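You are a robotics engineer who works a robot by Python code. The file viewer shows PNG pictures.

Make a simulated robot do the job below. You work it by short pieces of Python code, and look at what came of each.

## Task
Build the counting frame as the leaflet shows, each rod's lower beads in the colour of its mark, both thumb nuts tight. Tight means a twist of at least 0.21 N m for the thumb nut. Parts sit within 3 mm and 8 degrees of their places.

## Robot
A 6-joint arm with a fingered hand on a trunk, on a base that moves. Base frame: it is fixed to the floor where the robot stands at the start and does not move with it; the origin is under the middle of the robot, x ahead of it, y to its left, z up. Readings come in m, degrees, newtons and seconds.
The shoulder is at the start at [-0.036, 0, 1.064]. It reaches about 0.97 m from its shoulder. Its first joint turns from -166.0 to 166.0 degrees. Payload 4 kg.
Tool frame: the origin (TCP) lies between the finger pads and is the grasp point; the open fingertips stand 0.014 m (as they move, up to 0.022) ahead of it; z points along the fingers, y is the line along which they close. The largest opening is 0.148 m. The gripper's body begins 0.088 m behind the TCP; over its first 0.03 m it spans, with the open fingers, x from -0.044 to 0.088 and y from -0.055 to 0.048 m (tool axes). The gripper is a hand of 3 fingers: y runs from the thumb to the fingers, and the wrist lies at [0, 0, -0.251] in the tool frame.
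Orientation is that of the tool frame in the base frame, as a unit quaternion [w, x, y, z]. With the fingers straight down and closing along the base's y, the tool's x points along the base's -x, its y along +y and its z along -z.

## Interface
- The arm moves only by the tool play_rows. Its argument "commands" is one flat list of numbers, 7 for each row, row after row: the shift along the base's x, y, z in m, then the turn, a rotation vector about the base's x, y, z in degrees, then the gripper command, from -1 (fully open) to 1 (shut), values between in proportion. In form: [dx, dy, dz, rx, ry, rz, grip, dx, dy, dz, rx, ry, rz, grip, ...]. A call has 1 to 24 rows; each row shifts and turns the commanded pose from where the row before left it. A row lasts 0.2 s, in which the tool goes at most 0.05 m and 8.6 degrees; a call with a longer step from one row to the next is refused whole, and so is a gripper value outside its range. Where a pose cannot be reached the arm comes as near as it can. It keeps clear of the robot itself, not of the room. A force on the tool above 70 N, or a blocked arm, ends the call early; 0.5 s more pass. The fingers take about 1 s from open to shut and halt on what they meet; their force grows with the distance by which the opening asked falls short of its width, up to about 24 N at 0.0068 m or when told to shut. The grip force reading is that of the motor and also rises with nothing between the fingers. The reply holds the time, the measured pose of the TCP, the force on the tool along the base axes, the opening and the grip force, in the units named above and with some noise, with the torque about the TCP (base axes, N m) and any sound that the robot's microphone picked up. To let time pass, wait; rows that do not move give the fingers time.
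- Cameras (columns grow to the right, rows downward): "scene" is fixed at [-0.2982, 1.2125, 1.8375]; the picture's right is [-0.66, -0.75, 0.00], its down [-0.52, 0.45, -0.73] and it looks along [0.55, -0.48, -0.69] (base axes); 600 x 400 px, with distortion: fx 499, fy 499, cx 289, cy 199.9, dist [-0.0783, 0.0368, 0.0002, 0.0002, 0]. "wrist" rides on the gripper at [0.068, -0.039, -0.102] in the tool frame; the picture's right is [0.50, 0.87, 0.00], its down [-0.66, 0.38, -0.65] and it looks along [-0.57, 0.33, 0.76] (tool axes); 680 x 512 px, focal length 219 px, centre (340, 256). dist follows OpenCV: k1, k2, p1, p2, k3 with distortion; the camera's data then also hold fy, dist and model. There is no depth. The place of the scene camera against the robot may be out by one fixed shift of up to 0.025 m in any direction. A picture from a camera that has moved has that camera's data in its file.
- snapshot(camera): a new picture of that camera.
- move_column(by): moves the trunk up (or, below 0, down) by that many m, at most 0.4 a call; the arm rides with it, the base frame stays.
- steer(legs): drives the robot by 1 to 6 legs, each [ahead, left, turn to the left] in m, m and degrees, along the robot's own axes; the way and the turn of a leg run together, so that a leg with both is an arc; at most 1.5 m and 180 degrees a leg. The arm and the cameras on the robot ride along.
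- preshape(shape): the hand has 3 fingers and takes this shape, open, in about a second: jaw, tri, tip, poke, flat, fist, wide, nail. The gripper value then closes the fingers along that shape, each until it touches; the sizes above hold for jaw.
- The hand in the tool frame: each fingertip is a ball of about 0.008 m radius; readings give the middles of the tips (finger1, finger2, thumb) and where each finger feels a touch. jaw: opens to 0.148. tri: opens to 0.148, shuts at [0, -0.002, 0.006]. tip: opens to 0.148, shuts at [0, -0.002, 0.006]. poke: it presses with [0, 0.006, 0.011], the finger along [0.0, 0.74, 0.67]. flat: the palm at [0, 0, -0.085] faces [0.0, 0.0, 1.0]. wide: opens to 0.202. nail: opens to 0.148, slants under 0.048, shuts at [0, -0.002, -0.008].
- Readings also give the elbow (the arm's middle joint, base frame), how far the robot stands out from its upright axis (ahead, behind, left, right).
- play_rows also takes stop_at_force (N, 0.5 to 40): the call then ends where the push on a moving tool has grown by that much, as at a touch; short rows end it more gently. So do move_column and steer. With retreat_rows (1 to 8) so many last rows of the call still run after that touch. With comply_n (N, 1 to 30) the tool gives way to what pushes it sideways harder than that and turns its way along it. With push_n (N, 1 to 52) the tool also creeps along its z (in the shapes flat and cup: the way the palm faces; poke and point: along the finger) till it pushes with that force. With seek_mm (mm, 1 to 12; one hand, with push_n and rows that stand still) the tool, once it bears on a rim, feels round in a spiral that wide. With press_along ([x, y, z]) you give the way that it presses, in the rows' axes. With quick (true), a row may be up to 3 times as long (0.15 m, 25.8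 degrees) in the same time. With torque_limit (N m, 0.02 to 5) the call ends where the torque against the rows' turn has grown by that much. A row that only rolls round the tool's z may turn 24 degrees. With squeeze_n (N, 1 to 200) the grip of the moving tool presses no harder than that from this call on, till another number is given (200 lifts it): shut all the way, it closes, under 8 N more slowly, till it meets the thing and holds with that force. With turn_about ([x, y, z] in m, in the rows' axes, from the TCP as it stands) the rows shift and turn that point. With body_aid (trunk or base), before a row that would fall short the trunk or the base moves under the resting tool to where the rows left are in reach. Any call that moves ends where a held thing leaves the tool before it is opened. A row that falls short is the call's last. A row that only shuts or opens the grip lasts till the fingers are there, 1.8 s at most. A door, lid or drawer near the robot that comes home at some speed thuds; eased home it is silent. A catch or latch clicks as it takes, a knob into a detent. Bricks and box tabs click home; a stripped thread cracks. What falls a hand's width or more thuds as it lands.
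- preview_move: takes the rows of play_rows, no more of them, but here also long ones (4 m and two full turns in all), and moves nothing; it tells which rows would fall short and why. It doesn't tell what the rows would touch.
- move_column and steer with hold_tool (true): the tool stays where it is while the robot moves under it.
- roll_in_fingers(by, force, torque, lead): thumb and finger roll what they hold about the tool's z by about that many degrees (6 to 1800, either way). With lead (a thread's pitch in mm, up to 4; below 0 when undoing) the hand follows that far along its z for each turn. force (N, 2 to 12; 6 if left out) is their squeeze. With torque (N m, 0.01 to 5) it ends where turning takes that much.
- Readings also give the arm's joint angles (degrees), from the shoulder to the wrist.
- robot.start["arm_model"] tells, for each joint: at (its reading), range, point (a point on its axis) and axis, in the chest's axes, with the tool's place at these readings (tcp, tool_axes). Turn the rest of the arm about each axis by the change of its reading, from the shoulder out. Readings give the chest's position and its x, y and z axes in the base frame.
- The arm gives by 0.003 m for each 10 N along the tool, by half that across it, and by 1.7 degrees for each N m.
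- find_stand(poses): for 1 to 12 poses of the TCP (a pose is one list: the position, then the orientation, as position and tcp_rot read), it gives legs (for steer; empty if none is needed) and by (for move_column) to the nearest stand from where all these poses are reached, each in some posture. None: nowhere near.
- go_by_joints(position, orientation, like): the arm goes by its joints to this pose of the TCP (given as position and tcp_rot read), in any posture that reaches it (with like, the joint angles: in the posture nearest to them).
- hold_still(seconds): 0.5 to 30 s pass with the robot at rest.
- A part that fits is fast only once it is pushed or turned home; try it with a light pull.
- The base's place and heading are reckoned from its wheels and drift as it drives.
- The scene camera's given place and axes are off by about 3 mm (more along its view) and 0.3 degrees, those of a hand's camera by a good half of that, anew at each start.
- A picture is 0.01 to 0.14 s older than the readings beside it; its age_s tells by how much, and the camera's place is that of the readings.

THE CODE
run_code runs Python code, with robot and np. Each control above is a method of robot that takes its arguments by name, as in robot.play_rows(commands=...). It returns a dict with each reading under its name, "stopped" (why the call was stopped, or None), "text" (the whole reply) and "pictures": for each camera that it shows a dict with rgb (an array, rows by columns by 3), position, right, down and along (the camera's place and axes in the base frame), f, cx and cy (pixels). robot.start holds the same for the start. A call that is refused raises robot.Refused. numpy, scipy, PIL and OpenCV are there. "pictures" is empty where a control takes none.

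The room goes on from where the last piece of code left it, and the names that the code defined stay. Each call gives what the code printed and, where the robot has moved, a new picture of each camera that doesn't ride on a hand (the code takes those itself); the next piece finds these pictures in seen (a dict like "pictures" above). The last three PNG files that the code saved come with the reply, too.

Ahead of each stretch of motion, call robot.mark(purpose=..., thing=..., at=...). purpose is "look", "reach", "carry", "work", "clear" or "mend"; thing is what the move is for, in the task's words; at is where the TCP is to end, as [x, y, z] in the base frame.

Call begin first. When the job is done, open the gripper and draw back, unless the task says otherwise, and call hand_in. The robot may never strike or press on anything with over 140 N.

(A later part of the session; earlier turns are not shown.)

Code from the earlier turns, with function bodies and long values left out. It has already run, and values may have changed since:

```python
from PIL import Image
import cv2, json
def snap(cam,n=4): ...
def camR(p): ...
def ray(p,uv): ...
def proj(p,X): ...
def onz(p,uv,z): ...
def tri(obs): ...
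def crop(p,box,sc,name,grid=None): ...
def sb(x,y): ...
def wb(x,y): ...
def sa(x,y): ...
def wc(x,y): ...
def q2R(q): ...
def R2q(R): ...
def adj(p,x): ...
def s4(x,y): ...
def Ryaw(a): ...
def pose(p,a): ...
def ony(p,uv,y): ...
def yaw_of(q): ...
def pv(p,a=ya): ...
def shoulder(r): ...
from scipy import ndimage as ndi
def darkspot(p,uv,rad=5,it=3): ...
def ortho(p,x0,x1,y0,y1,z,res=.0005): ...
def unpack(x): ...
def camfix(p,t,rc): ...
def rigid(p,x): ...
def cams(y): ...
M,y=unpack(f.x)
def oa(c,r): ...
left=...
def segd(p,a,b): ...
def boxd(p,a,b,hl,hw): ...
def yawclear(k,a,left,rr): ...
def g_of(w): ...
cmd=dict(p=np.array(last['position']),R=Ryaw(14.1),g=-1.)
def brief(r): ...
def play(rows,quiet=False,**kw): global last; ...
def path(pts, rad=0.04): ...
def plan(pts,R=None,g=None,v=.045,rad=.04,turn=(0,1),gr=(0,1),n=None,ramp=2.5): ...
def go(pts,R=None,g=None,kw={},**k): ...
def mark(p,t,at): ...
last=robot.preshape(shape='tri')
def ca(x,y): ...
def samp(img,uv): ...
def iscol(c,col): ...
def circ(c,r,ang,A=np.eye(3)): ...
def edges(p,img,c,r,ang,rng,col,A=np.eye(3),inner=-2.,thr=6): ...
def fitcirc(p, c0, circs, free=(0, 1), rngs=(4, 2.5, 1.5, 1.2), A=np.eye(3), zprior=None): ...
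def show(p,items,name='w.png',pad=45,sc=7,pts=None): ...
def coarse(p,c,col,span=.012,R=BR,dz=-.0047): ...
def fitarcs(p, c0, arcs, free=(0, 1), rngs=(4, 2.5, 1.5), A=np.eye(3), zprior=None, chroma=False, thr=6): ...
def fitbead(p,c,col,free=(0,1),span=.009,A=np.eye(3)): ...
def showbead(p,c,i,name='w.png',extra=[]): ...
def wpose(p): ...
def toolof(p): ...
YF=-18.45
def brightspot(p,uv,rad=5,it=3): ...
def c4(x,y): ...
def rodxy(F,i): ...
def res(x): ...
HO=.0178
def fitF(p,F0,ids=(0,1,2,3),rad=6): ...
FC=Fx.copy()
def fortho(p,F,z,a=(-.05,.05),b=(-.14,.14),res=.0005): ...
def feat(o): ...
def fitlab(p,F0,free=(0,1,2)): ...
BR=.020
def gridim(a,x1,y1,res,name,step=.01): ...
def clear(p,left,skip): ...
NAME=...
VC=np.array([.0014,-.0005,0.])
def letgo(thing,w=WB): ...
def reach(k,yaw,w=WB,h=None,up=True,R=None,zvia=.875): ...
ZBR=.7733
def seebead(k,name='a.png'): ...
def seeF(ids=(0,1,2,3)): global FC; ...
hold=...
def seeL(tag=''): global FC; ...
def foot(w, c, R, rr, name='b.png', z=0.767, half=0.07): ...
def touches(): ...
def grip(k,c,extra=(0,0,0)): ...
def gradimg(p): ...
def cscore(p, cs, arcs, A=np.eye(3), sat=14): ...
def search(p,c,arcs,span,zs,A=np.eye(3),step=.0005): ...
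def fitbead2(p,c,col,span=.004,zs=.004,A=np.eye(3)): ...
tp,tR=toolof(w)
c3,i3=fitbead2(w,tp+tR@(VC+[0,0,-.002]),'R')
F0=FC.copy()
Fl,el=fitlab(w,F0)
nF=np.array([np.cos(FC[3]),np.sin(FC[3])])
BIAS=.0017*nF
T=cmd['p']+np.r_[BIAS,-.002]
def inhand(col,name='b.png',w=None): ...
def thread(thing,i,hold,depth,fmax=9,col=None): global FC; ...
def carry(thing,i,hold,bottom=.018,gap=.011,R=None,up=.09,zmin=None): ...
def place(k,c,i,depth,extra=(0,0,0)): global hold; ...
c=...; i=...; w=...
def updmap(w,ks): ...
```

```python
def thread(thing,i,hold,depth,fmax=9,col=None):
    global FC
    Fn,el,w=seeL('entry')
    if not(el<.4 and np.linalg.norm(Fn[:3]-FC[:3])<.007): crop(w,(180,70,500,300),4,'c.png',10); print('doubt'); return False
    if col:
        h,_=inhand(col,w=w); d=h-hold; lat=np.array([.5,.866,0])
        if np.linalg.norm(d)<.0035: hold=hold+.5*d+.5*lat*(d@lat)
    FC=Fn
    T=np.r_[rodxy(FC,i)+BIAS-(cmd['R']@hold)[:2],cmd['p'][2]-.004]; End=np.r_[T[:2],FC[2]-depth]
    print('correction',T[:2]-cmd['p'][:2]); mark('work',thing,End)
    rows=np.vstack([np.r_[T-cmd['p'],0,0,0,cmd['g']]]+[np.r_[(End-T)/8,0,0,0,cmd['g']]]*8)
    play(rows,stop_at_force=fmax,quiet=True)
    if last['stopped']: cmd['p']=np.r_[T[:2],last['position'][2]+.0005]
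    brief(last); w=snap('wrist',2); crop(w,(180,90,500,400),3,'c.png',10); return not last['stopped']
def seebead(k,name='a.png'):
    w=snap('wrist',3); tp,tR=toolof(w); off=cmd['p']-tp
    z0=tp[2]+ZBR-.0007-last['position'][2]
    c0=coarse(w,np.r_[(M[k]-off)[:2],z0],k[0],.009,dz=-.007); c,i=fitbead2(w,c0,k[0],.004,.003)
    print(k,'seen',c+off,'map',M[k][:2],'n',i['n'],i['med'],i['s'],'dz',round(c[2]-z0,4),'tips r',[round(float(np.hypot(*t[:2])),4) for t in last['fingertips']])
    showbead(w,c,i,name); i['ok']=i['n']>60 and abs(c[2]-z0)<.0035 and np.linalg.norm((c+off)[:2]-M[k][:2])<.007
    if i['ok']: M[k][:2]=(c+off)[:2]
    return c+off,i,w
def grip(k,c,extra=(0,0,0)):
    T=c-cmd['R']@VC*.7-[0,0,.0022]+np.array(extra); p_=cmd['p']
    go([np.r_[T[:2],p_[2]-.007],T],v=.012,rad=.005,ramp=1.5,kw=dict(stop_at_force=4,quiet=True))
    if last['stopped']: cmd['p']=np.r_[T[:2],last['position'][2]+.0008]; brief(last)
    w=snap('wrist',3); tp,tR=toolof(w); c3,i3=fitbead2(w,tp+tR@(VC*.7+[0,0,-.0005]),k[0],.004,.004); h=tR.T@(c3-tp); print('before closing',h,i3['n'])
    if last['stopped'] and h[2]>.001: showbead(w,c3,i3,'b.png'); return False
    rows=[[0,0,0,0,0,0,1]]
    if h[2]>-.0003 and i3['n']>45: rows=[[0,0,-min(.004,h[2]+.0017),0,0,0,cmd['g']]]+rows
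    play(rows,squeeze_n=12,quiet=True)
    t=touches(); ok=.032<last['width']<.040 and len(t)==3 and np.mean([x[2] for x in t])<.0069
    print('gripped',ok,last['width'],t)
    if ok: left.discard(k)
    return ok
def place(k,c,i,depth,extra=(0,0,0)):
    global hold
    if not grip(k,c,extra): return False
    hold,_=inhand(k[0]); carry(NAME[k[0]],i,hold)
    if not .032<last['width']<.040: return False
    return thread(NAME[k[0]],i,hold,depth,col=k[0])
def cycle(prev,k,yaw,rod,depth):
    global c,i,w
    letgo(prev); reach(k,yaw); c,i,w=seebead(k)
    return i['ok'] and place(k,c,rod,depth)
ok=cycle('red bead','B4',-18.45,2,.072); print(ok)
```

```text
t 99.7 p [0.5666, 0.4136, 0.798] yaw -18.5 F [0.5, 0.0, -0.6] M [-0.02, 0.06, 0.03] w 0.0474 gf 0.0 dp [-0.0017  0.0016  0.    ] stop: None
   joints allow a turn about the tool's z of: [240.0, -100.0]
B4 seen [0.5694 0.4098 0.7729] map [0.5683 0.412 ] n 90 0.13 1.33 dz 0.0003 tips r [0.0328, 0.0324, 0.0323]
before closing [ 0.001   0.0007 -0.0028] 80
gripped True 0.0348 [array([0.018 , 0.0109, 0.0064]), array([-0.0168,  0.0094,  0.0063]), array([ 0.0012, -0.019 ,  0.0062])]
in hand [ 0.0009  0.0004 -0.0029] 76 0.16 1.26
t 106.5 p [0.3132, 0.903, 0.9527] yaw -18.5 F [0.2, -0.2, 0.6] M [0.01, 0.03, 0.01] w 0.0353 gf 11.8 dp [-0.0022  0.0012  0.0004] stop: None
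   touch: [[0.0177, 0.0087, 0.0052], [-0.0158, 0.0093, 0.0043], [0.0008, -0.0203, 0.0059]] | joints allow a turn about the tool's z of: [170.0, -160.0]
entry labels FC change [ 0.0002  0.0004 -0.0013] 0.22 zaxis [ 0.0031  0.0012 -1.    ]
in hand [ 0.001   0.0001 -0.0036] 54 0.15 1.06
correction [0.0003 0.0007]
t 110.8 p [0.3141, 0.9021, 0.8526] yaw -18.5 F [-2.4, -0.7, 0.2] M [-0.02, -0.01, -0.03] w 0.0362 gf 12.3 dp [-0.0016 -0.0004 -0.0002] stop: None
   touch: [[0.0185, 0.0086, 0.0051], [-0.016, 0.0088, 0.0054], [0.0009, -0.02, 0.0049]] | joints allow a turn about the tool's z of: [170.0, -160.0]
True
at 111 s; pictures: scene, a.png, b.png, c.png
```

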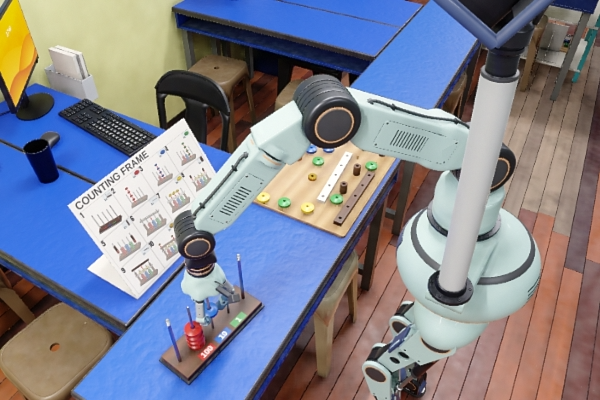

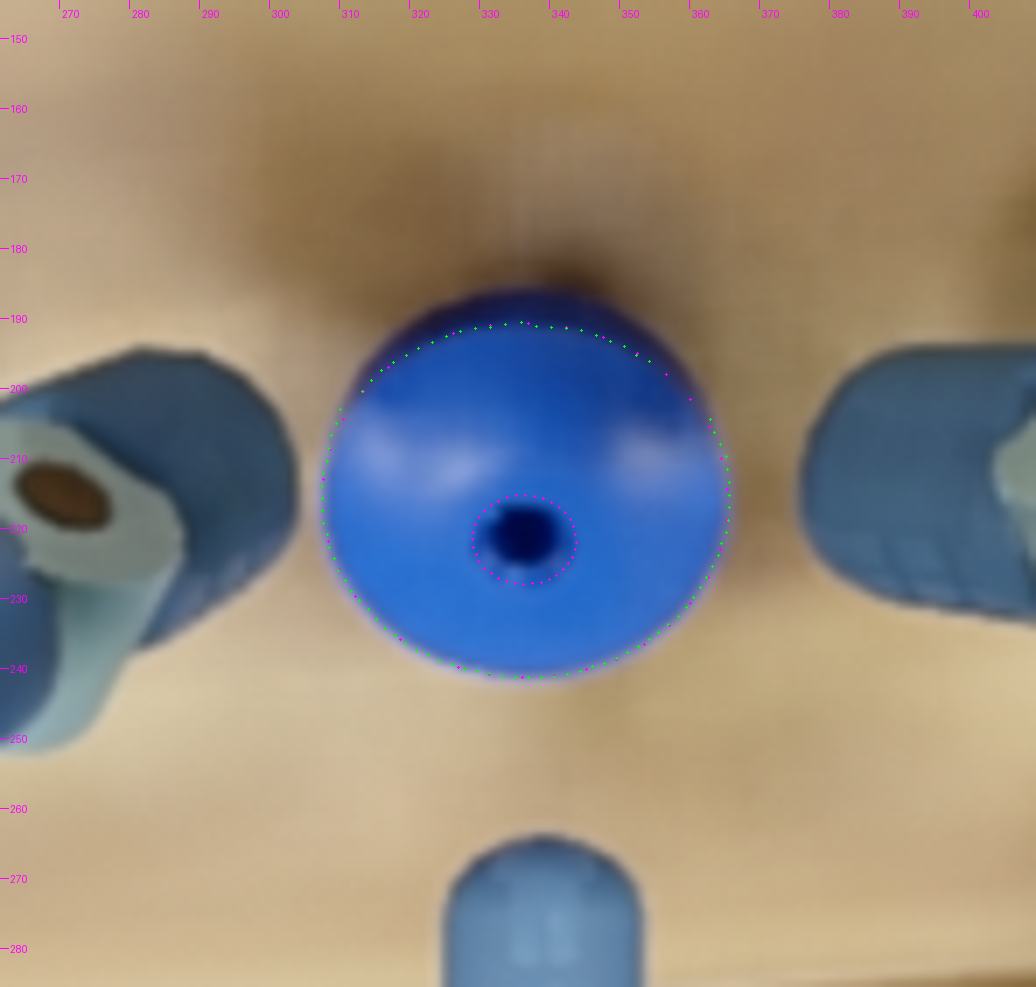

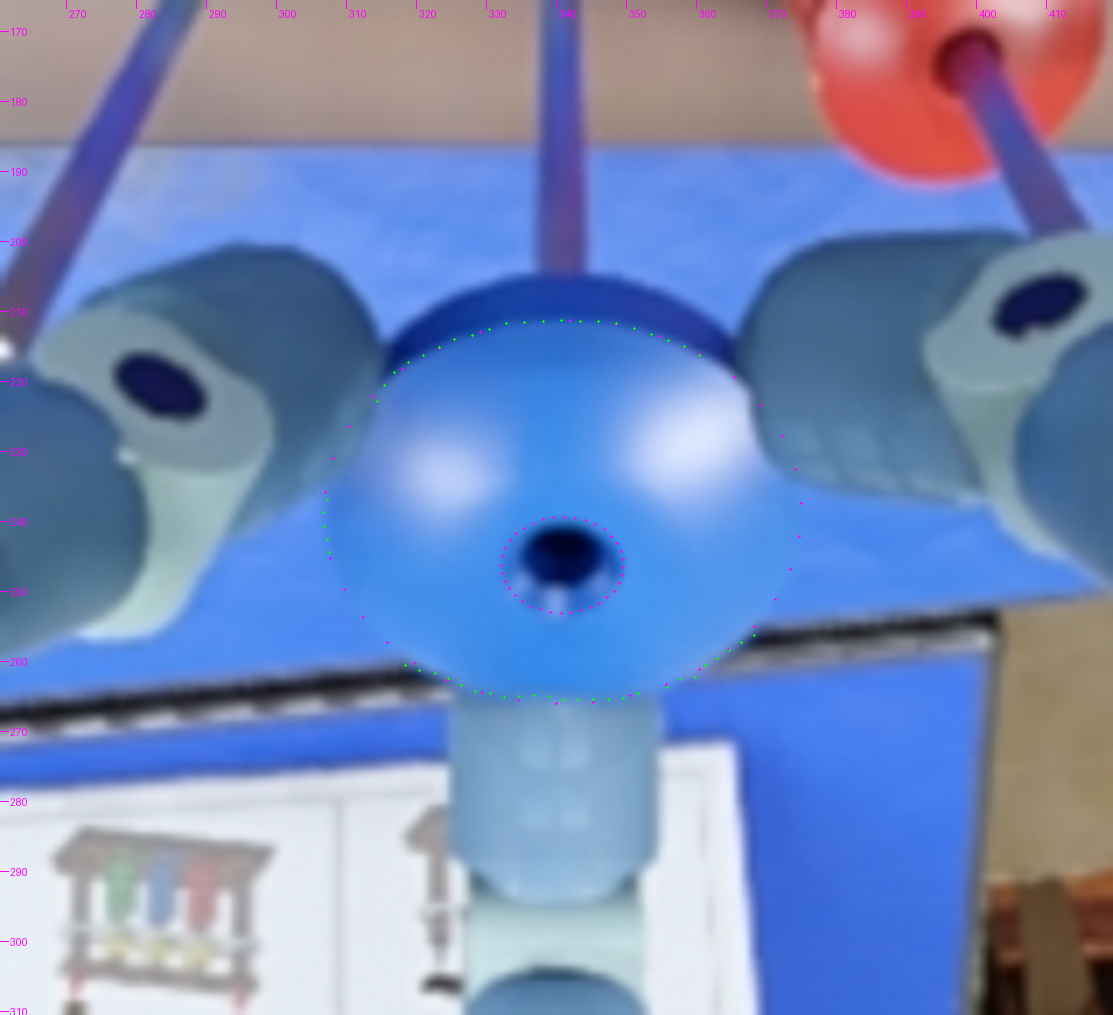

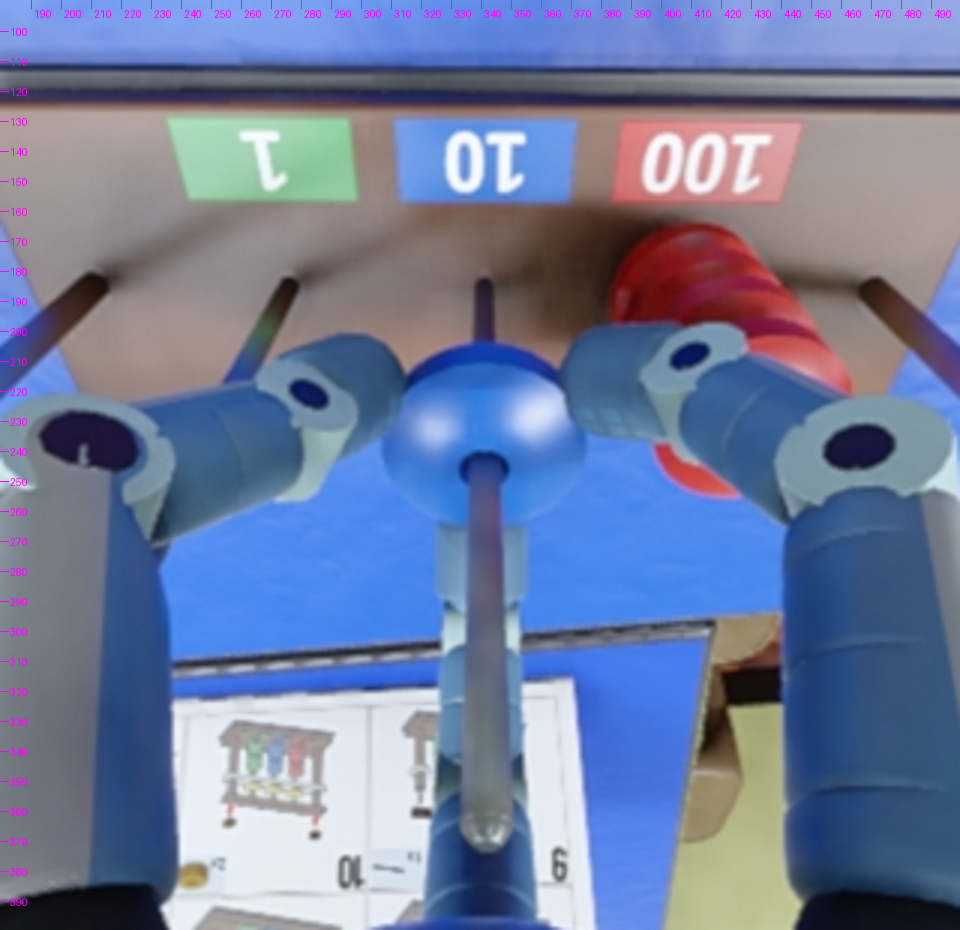

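```python
BIAS=.001*nF
ok=cycle('blue bead','B2',-26,2,.072); print(ok)
if ok: ok=cycle('blue bead','B3',-22,2,.072); print(ok)
```

```text
t 117.1 p [0.6385, 0.1878, 0.7966] yaw -25.7 F [0.0, -0.2, -0.7] M [0.0, 0.0, 0.02] w 0.0478 gf 0.1 dp [-0.0009  0.0001 -0.0014] stop: None
   joints allow a turn about the tool's z of: [250.0, -90.0]
B2 seen [0.6396 0.1894 0.7727] map [0.6394 0.1877] n 78 0.1 1.29 dz -0.0013 tips r [0.0316, 0.0318, 0.0312]
before closing [ 0.0007 -0.0005 -0.0024] 80
gripped True 0.0364 [array([0.0166, 0.0101, 0.005 ]), array([-0.0174,  0.0093,  0.0055]), array([-0.0009, -0.0195,  0.0052])]
in hand [ 0.0002  0.0011 -0.0018] 76 0.14 1.23
t 124.7 p [0.314, 0.9019, 0.9522] yaw -18.5 F [0.7, -0.1, -0.2] M [-0.01, -0.01, 0.02] w 0.0366 gf 12.2 dp [-0.0001  0.0002  0.0002] stop: None
   touch: [[0.0161, 0.0083, 0.0053], [-0.0181, 0.0092, 0.0053], [-0.0006, -0.0194, 0.0056]] | joints allow a turn about the tool's z of: [170.0, -160.0]
entry labels FC change [-0.0019  0.0003 -0.0004] 0.31 zaxis [ 0.0031  0.002  -0.9999]
in hand [-0.      0.     -0.0032] 51 0.18 1.02
correction [-0.0019  0.0014]
t 129.3 p [0.3091, 0.9032, 0.8536] yaw -18.5 F [1.3, -0.9, -0.2] M [-0.01, 0.01, -0.01] w 0.0365 gf 11.7 dp [-0.0031  0.0002  0.0011] stop: None
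   touch: [[0.0158, 0.0086, 0.0045], [-0.0189, 0.0082, 0.0053], [-0.0004, -0.0196, 0.0055]] | joints allow a turn about the tool's z of: [170.0, -160.0]
True
t 135.5 p [0.6739, 0.2367, 0.7992] yaw -21.8 F [0.1, -0.7, 0.0] M [0.02, 0.01, -0.01] w 0.0474 gf 0.1 dp [-0.0027  0.0006  0.0012] stop: None
   joints allow a turn about the tool's z of: [250.0, -90.0]
B3 seen [0.6778 0.2376 0.7713] map [0.6766 0.2361] n 86 0.12 1.3 dz -0.0001 tips r [0.0307, 0.0306, 0.0317]
before closing [ 0.0017 -0.0015 -0.0036] 92
gripped False 0.0349 [array([0.0168, 0.0095, 0.0057]), array([-0.0193,  0.0099,  0.0089]), array([-0.0017, -0.0229,  0.0111])]
False
at 138 s; pictures: scene, b.png, c.png, a.png
```

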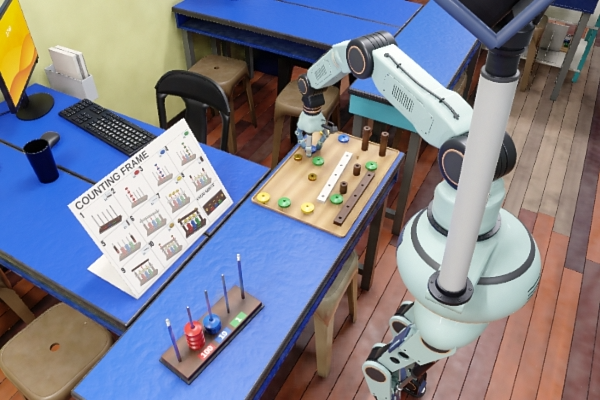

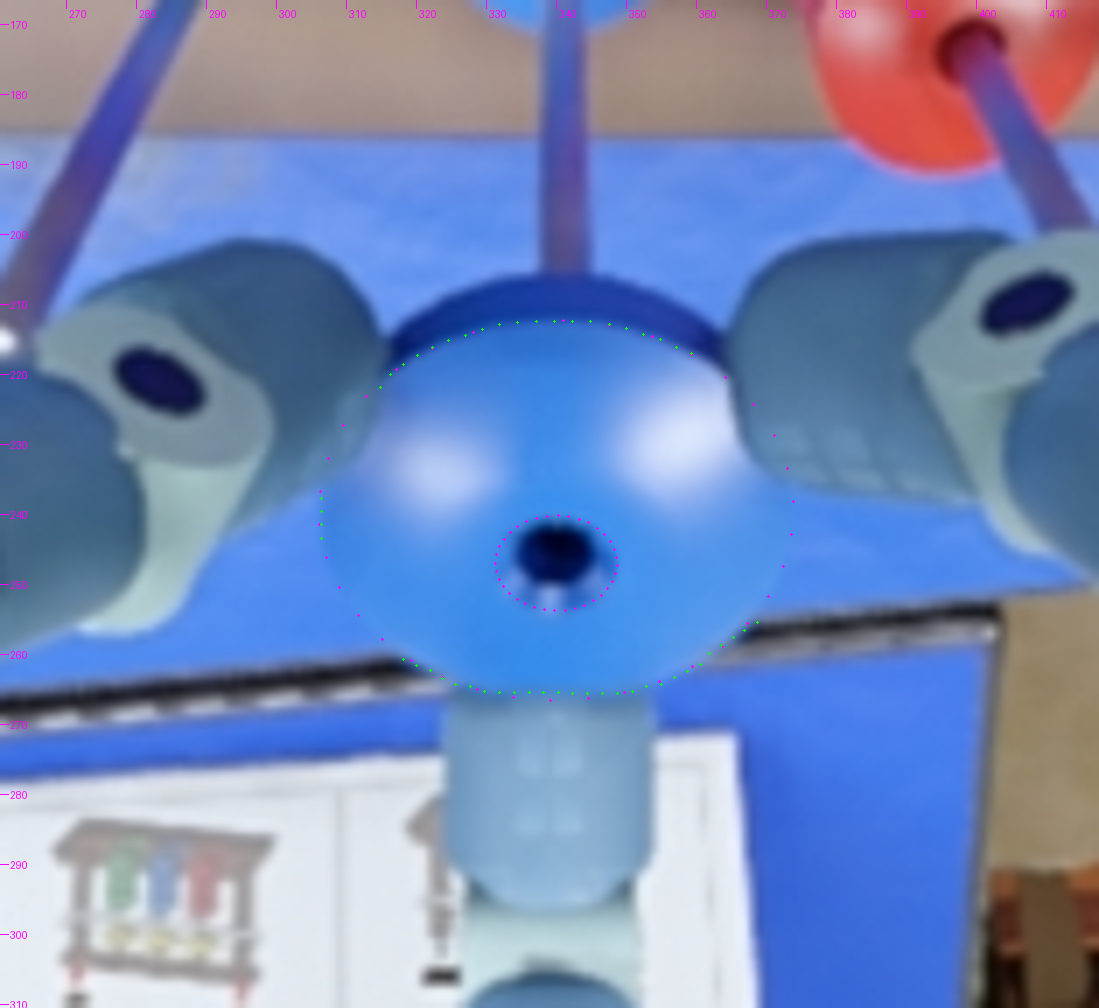

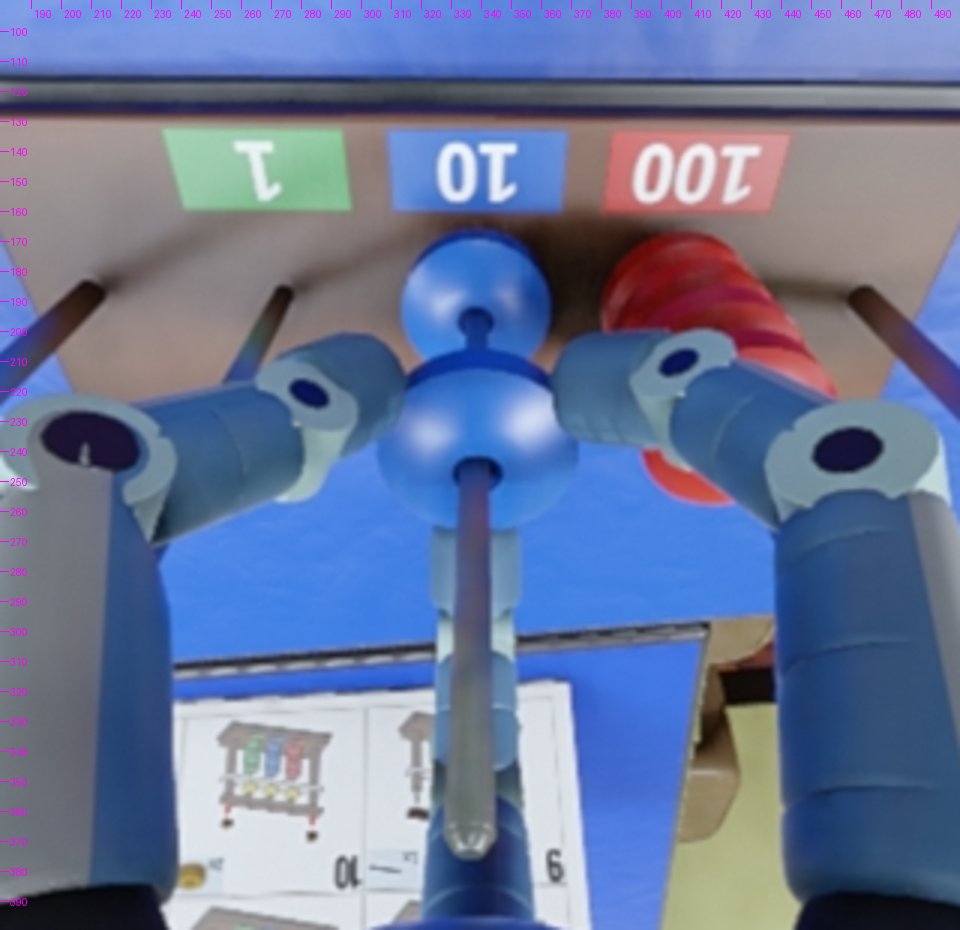

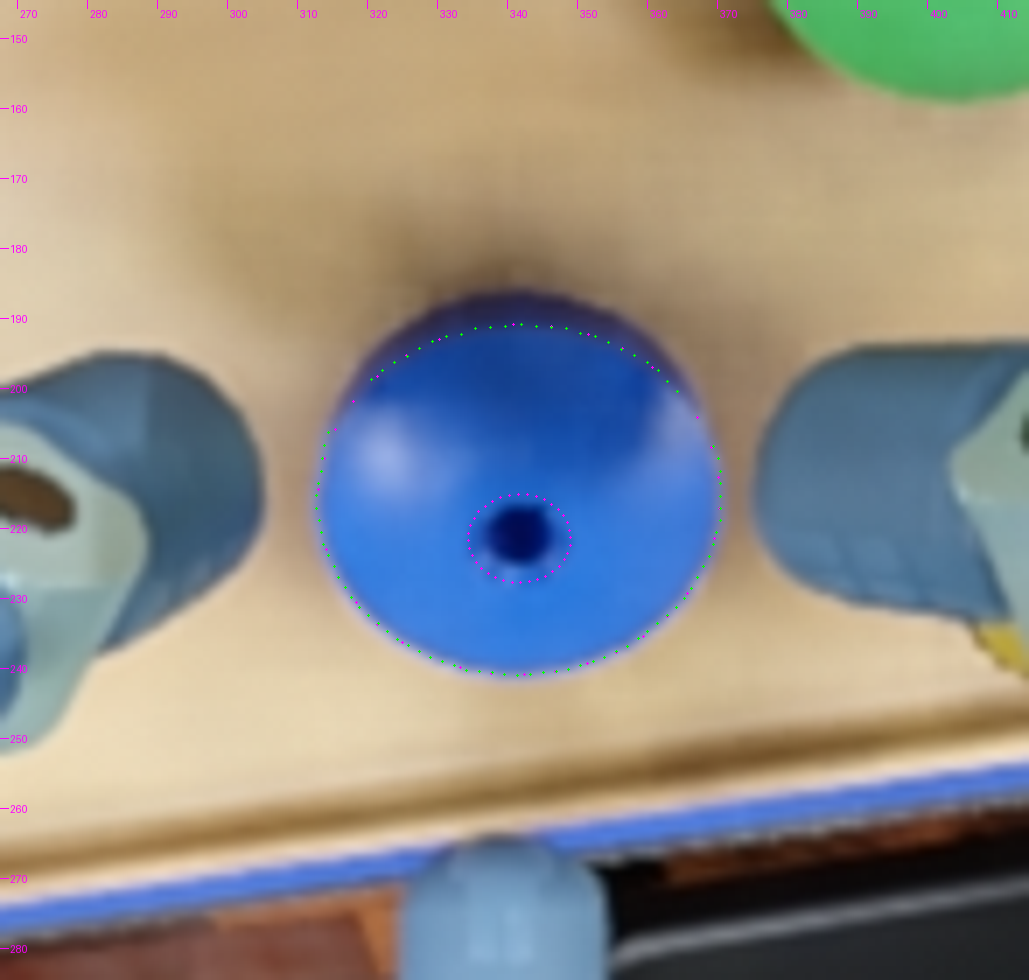

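```python
brief(last); left.discard('B3')
def finish(k,i,depth):
    global hold
    hold,_=inhand(k[0]); carry(NAME[k[0]],i,hold)
    if not .032<last['width']<.040: return False
    return thread(NAME[k[0]],i,hold,depth,col=k[0])
def grip(k,c,extra=(0,0,0)):
    T=c-cmd['R']@VC*.7-[0,0,.002]+np.array(extra); p_=cmd['p']
    go([np.r_[T[:2],p_[2]-.007],T],v=.012,rad=.005,ramp=1.5,kw=dict(stop_at_force=4,quiet=True))
    if last['stopped']: cmd['p']=np.r_[T[:2],last['position'][2]+.0008]; brief(last)
    w=snap('wrist',3); tp,tR=toolof(w); c3,i3=fitbead2(w,tp+tR@(VC*.7+[0,0,-.0005]),k[0],.004,.004); h=tR.T@(c3-tp); print('before closing',h,i3['n'])
    if last['stopped'] and h[2]>.001: showbead(w,c3,i3,'b.png'); return False
    rows=[[0,0,0,0,0,0,1]]
    if h[2]>-.0003 and i3['n']>45: rows=[[0,0,-min(.004,h[2]+.0017),0,0,0,cmd['g']]]+rows
    play(rows,squeeze_n=12,quiet=True)
    t=touches(); ok=.032<last['width']<.040 and len(t)==3 and (np.mean([x[2] for x in t])<.0069 or h[2]<-.002)
    print('gripped',ok,last['width'],t)
    if ok: left.discard(k)
    return ok
ok=finish('B3',2,.072); print(ok)
if ok:
    letgo('blue bead'); reach('B1',-42,zvia=.90); c,i,w=seebead('B1'); foot(w,c,cmd['R'],.0315); WL1=w; WL1off=cmd['p']-toolof(w)[0]
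    Image.fromarray(w['rgb']).resize((1360,1024),Image.BICUBIC).save('w.png')
```

```text
t 137.8 p [0.677, 0.2401, 0.7709] yaw -21.8 F [-0.8, -0.8, 3.3] M [-0.07, 0.02, -0.02] w 0.0349 gf 4.4 dp [-0.0018  0.0026  0.0018] stop: None
   mean force: [0.13, -0.33, 1.76] | touch: [[0.0168, 0.0095, 0.0057], [-0.0193, 0.0099, 0.0089], [-0.0017, -0.0229, 0.0111]] | joints allow a turn about the tool's z of: [250.0, -90.0]
in hand [ 0.0007  0.0012 -0.0027] 87 0.14 1.28
t 142.4 p [0.3106, 0.9009, 0.9513] yaw -18.5 F [0.8, -0.3, -0.3] M [-0.01, 0.01, -0.03] w 0.0363 gf 11.8 dp [-0.0021 -0.0009  0.0006] stop: None
   touch: [[0.0174, 0.0097, 0.0052], [-0.0164, 0.009, 0.0049], [-0.0007, -0.0191, 0.006]] | joints allow a turn about the tool's z of: [170.0, -160.0]
entry labels FC change [ 0.0009  0.0005 -0.0001] 0.29 zaxis [-0.0009  0.003  -1.    ]
in hand [-0.0001  0.0006 -0.0045] 56 0.25 1.06
correction [0.0005 0.0014]
t 146.8 p [0.3116, 0.9023, 0.854] yaw -18.5 F [-0.6, -1.0, 0.4] M [-0.01, 0.03, 0.03] w 0.0371 gf 12.0 dp [-0.0016 -0.0008  0.0016] stop: None
   touch: [[0.0168, 0.0096, 0.0049], [-0.0183, 0.009, 0.0051], [-0.001, -0.0197, 0.0043]] | joints allow a turn about the tool's z of: [170.0, -160.0]
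True
t 153.8 p [0.6436, 0.1064, 0.7982] yaw -41.8 F [0.5, 0.6, 0.8] M [0.03, 0.0, -0.03] w 0.049 gf 0.0 dp [-0.0024  0.0004  0.0002] stop: None
   joints allow a turn about the tool's z of: [240.0, -100.0]
B1 seen [0.6478 0.1098 0.772 ] map [0.646 0.106] n 88 0.11 1.34 dz -0.0004 tips r [0.0311, 0.0317, 0.0323]
at 154 s; pictures: scene, a.png, b.png, w.png
```

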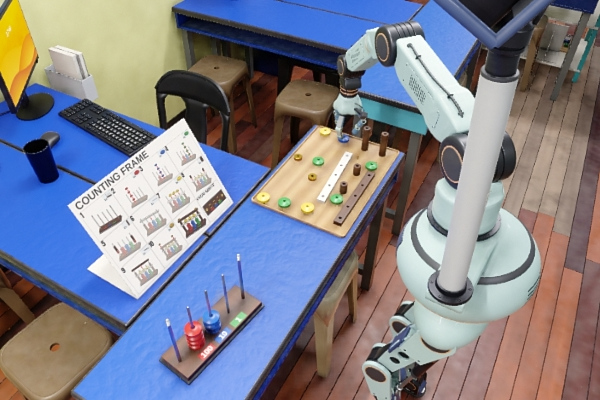

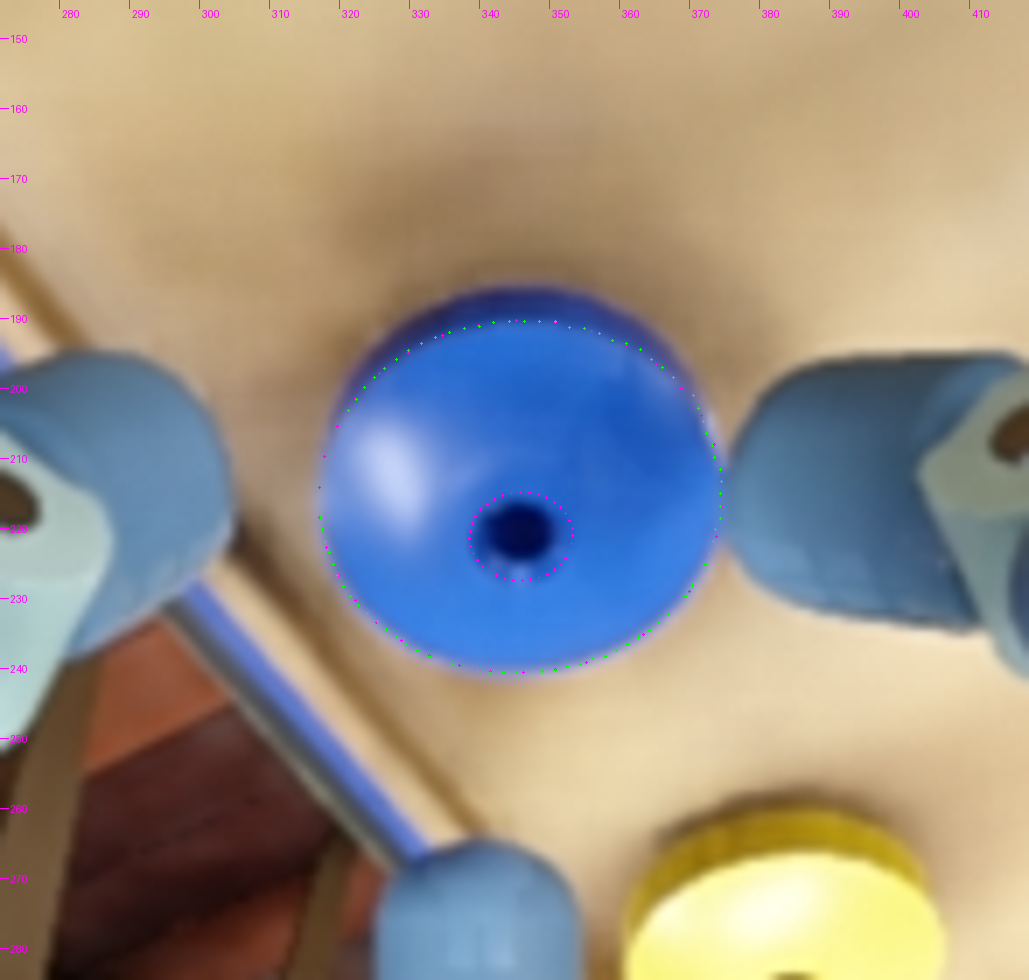

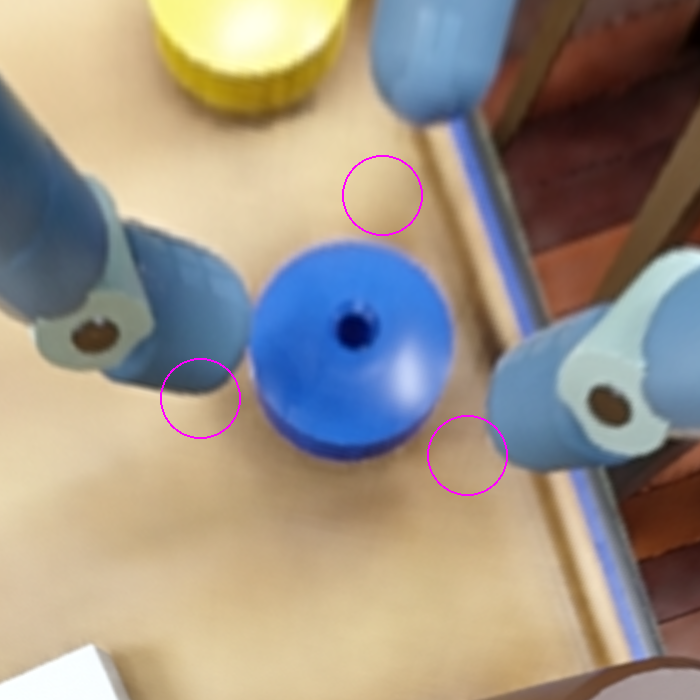

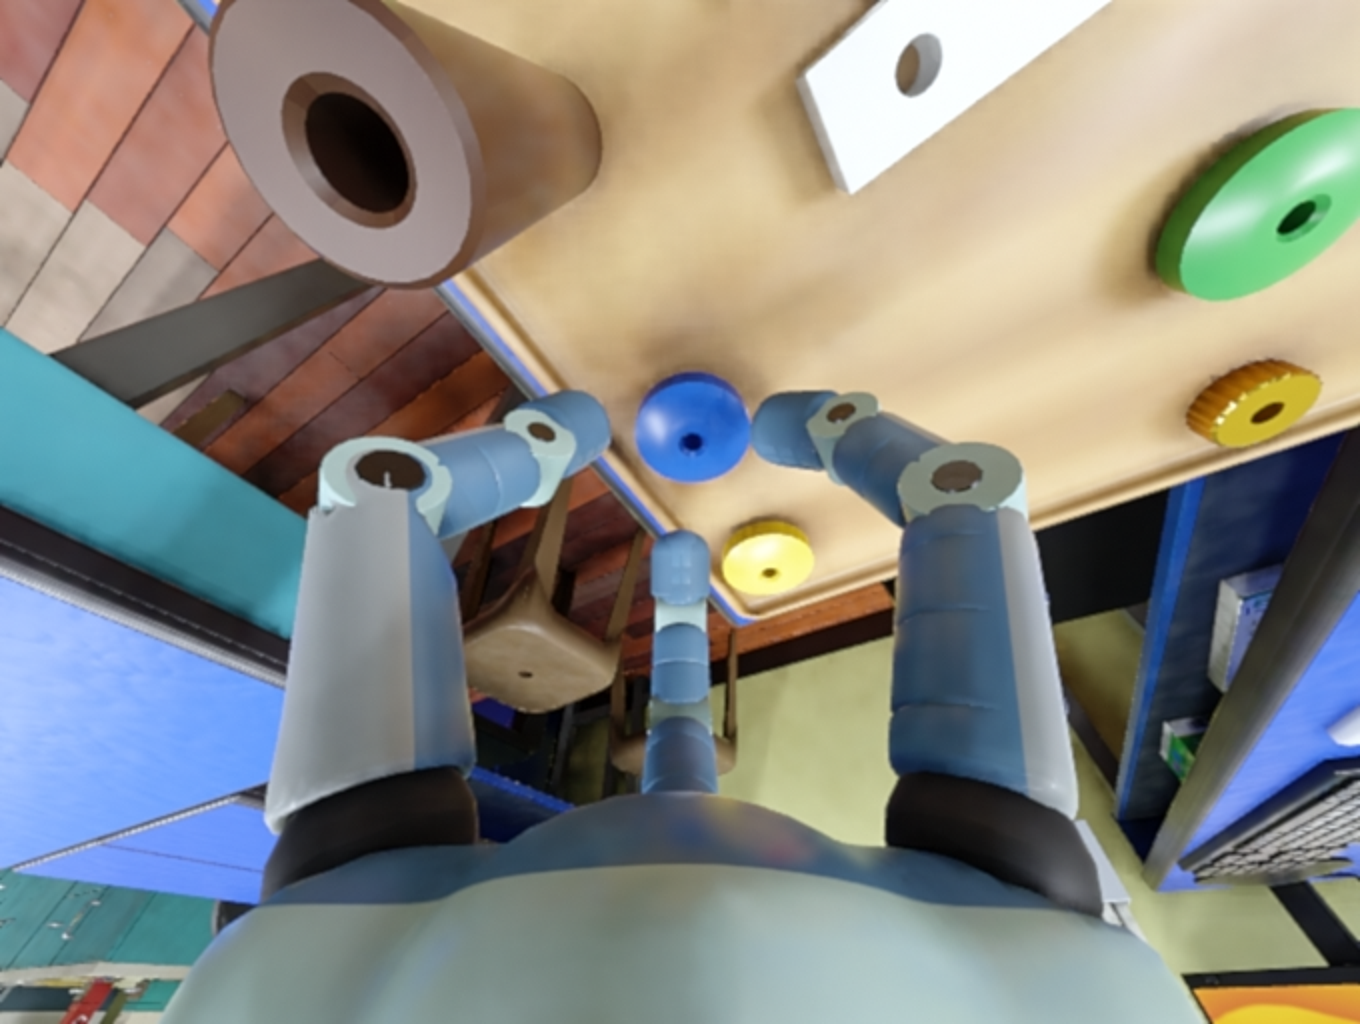

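```python
ok=place('B1',c,2,.068); print(ok)
```

```text
before closing [ 0.0021 -0.0019 -0.0028] 93
gripped True 0.0373 [array([0.0171, 0.011 , 0.0054]), array([-0.0174,  0.0114,  0.005 ]), array([-0.0004, -0.0191,  0.005 ])]
in hand [ 0.0006  0.     -0.0032] 80 0.15 1.24
t 161.7 p [0.3122, 0.9039, 0.9518] yaw -18.4 F [-0.5, -0.1, -0.6] M [-0.02, 0.02, -0.02] w 0.0364 gf 11.9 dp [-0.0017  0.0005  0.0016] stop: None
   touch: [[0.0169, 0.0116, 0.0052], [-0.0173, 0.0122, 0.0045], [-0.0001, -0.0162, 0.0052]] | joints allow a turn about the tool's z of: [170.0, -160.0]
entry labels FC change [ 0.0005 -0.0015  0.0005] 0.3 zaxis [ 0.0028  0.0037 -1.    ]
in hand [-0.0001  0.0017 -0.0028] 50 0.22 1.02
correction [-0.     -0.0027]
t 165.9 p [0.3111, 0.8996, 0.8591] yaw -18.3 F [-2.3, 0.9, -0.7] M [0.0, 0.03, 0.03] w 0.0367 gf 12.0 dp [-0.0027 -0.0011  0.0022] stop: None
   touch: [[0.0174, 0.0104, 0.005], [-0.017, 0.0124, 0.0051], [0.0002, -0.0173, 0.0048]] | joints allow a turn about the tool's z of: [170.0, -160.0]
True
at 166 s; pictures: scene, b.png, c.png
```

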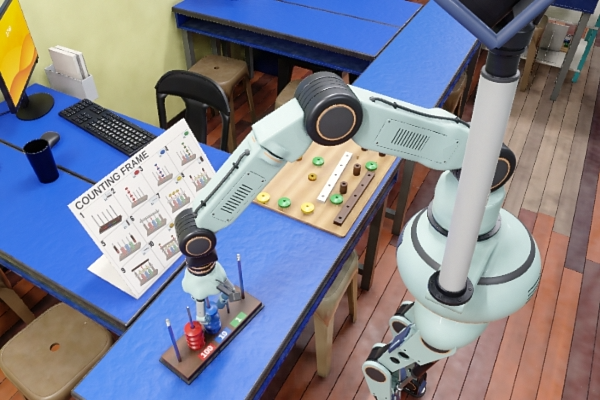

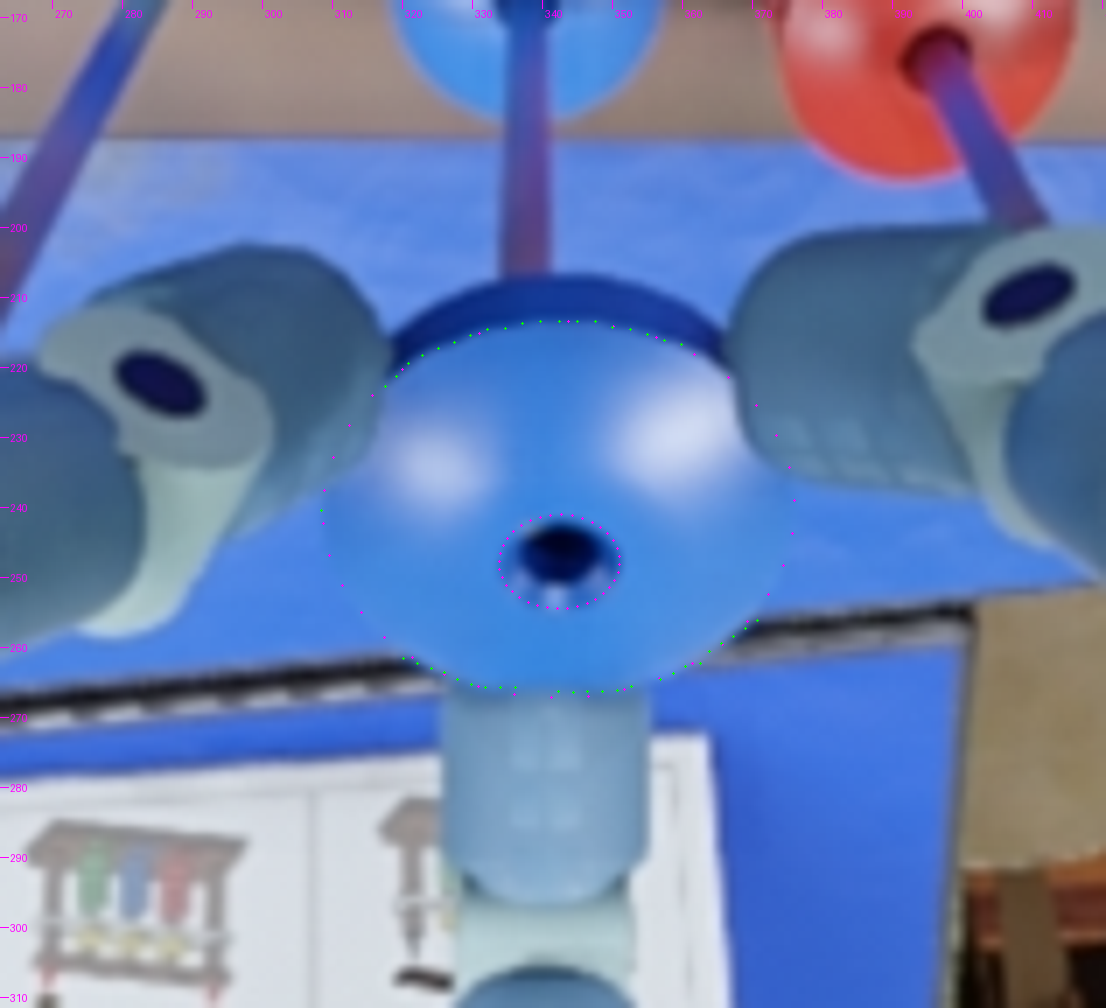

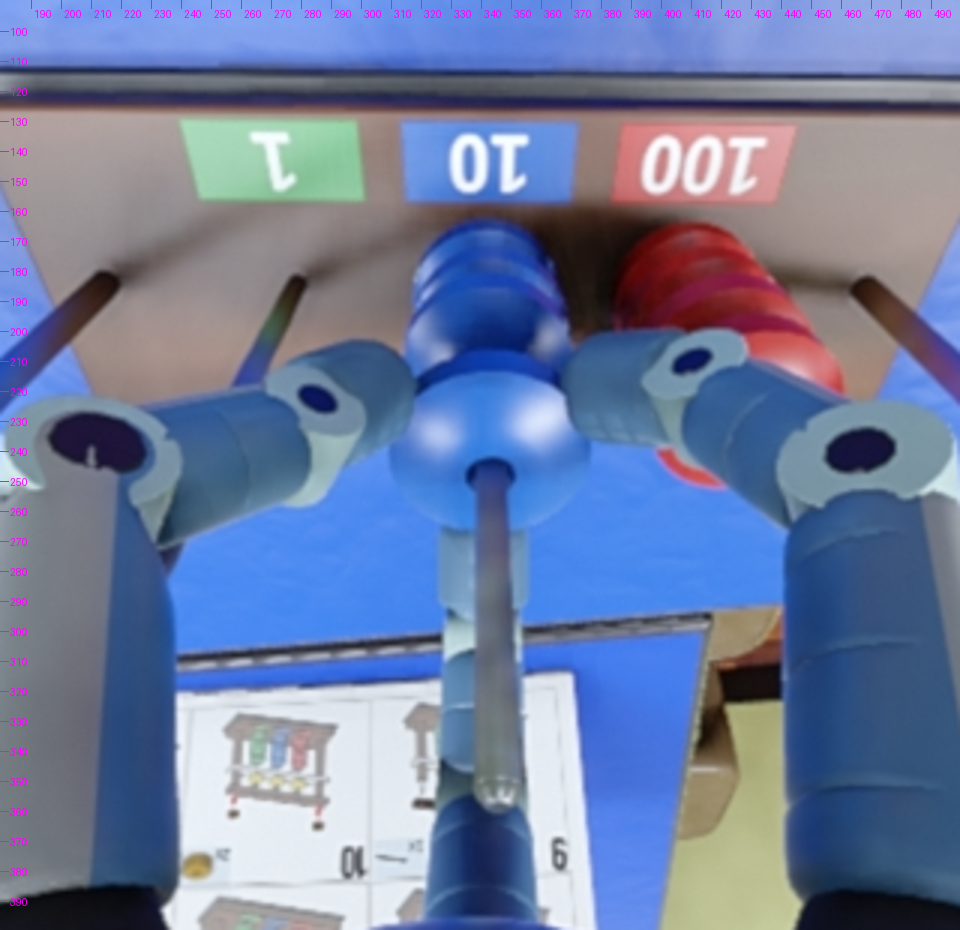

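```python
BIAS=.0008*nF
ok=cycle('blue bead','G2',12,1,.063); print(ok)
if ok: ok=cycle('green bead','G1',-18.45,1,.063); print(ok)
```

```text
t 171.4 p [0.5327, 0.4781, 0.7985] yaw 12.2 F [0.5, 0.2, 0.4] M [0.04, 0.0, 0.02] w 0.0462 gf 0.1 dp [-0.0033 -0.0033  0.0005] stop: None
   joints allow a turn about the tool's z of: [260.0, -80.0]
G2 seen [0.5386 0.4844 0.7725] map [0.536  0.4814] n 101 0.13 1.35 dz 0.0004 tips r [0.0314, 0.032, 0.032]
before closing [ 0.0027 -0.002  -0.0024] 98
gripped True 0.0351 [array([0.0157, 0.009 , 0.0069]), array([-0.0177,  0.0085,  0.0065]), array([-0.0008, -0.0205,  0.0064])]
in hand [ 0.0001 -0.0009 -0.0033] 80 0.3 1.29
t 177.5 p [0.3225, 0.8497, 0.9507] yaw -18.3 F [-0.1, -0.9, 0.6] M [0.0, -0.01, 0.01] w 0.036 gf 12.1 dp [-0.0022  0.0007  0.0001] stop: None
   touch: [[0.0163, 0.0087, 0.0053], [-0.0187, 0.0088, 0.0048], [-0.0012, -0.0197, 0.0046]] | joints allow a turn about the tool's z of: [180.0, -160.0]
entry labels FC change [-0.0008  0.0006  0.0003] 0.41 zaxis [-0.0005  0.0038 -1.    ]
doubt
False
at 178 s; pictures: scene, a.png, b.png, c.png
```

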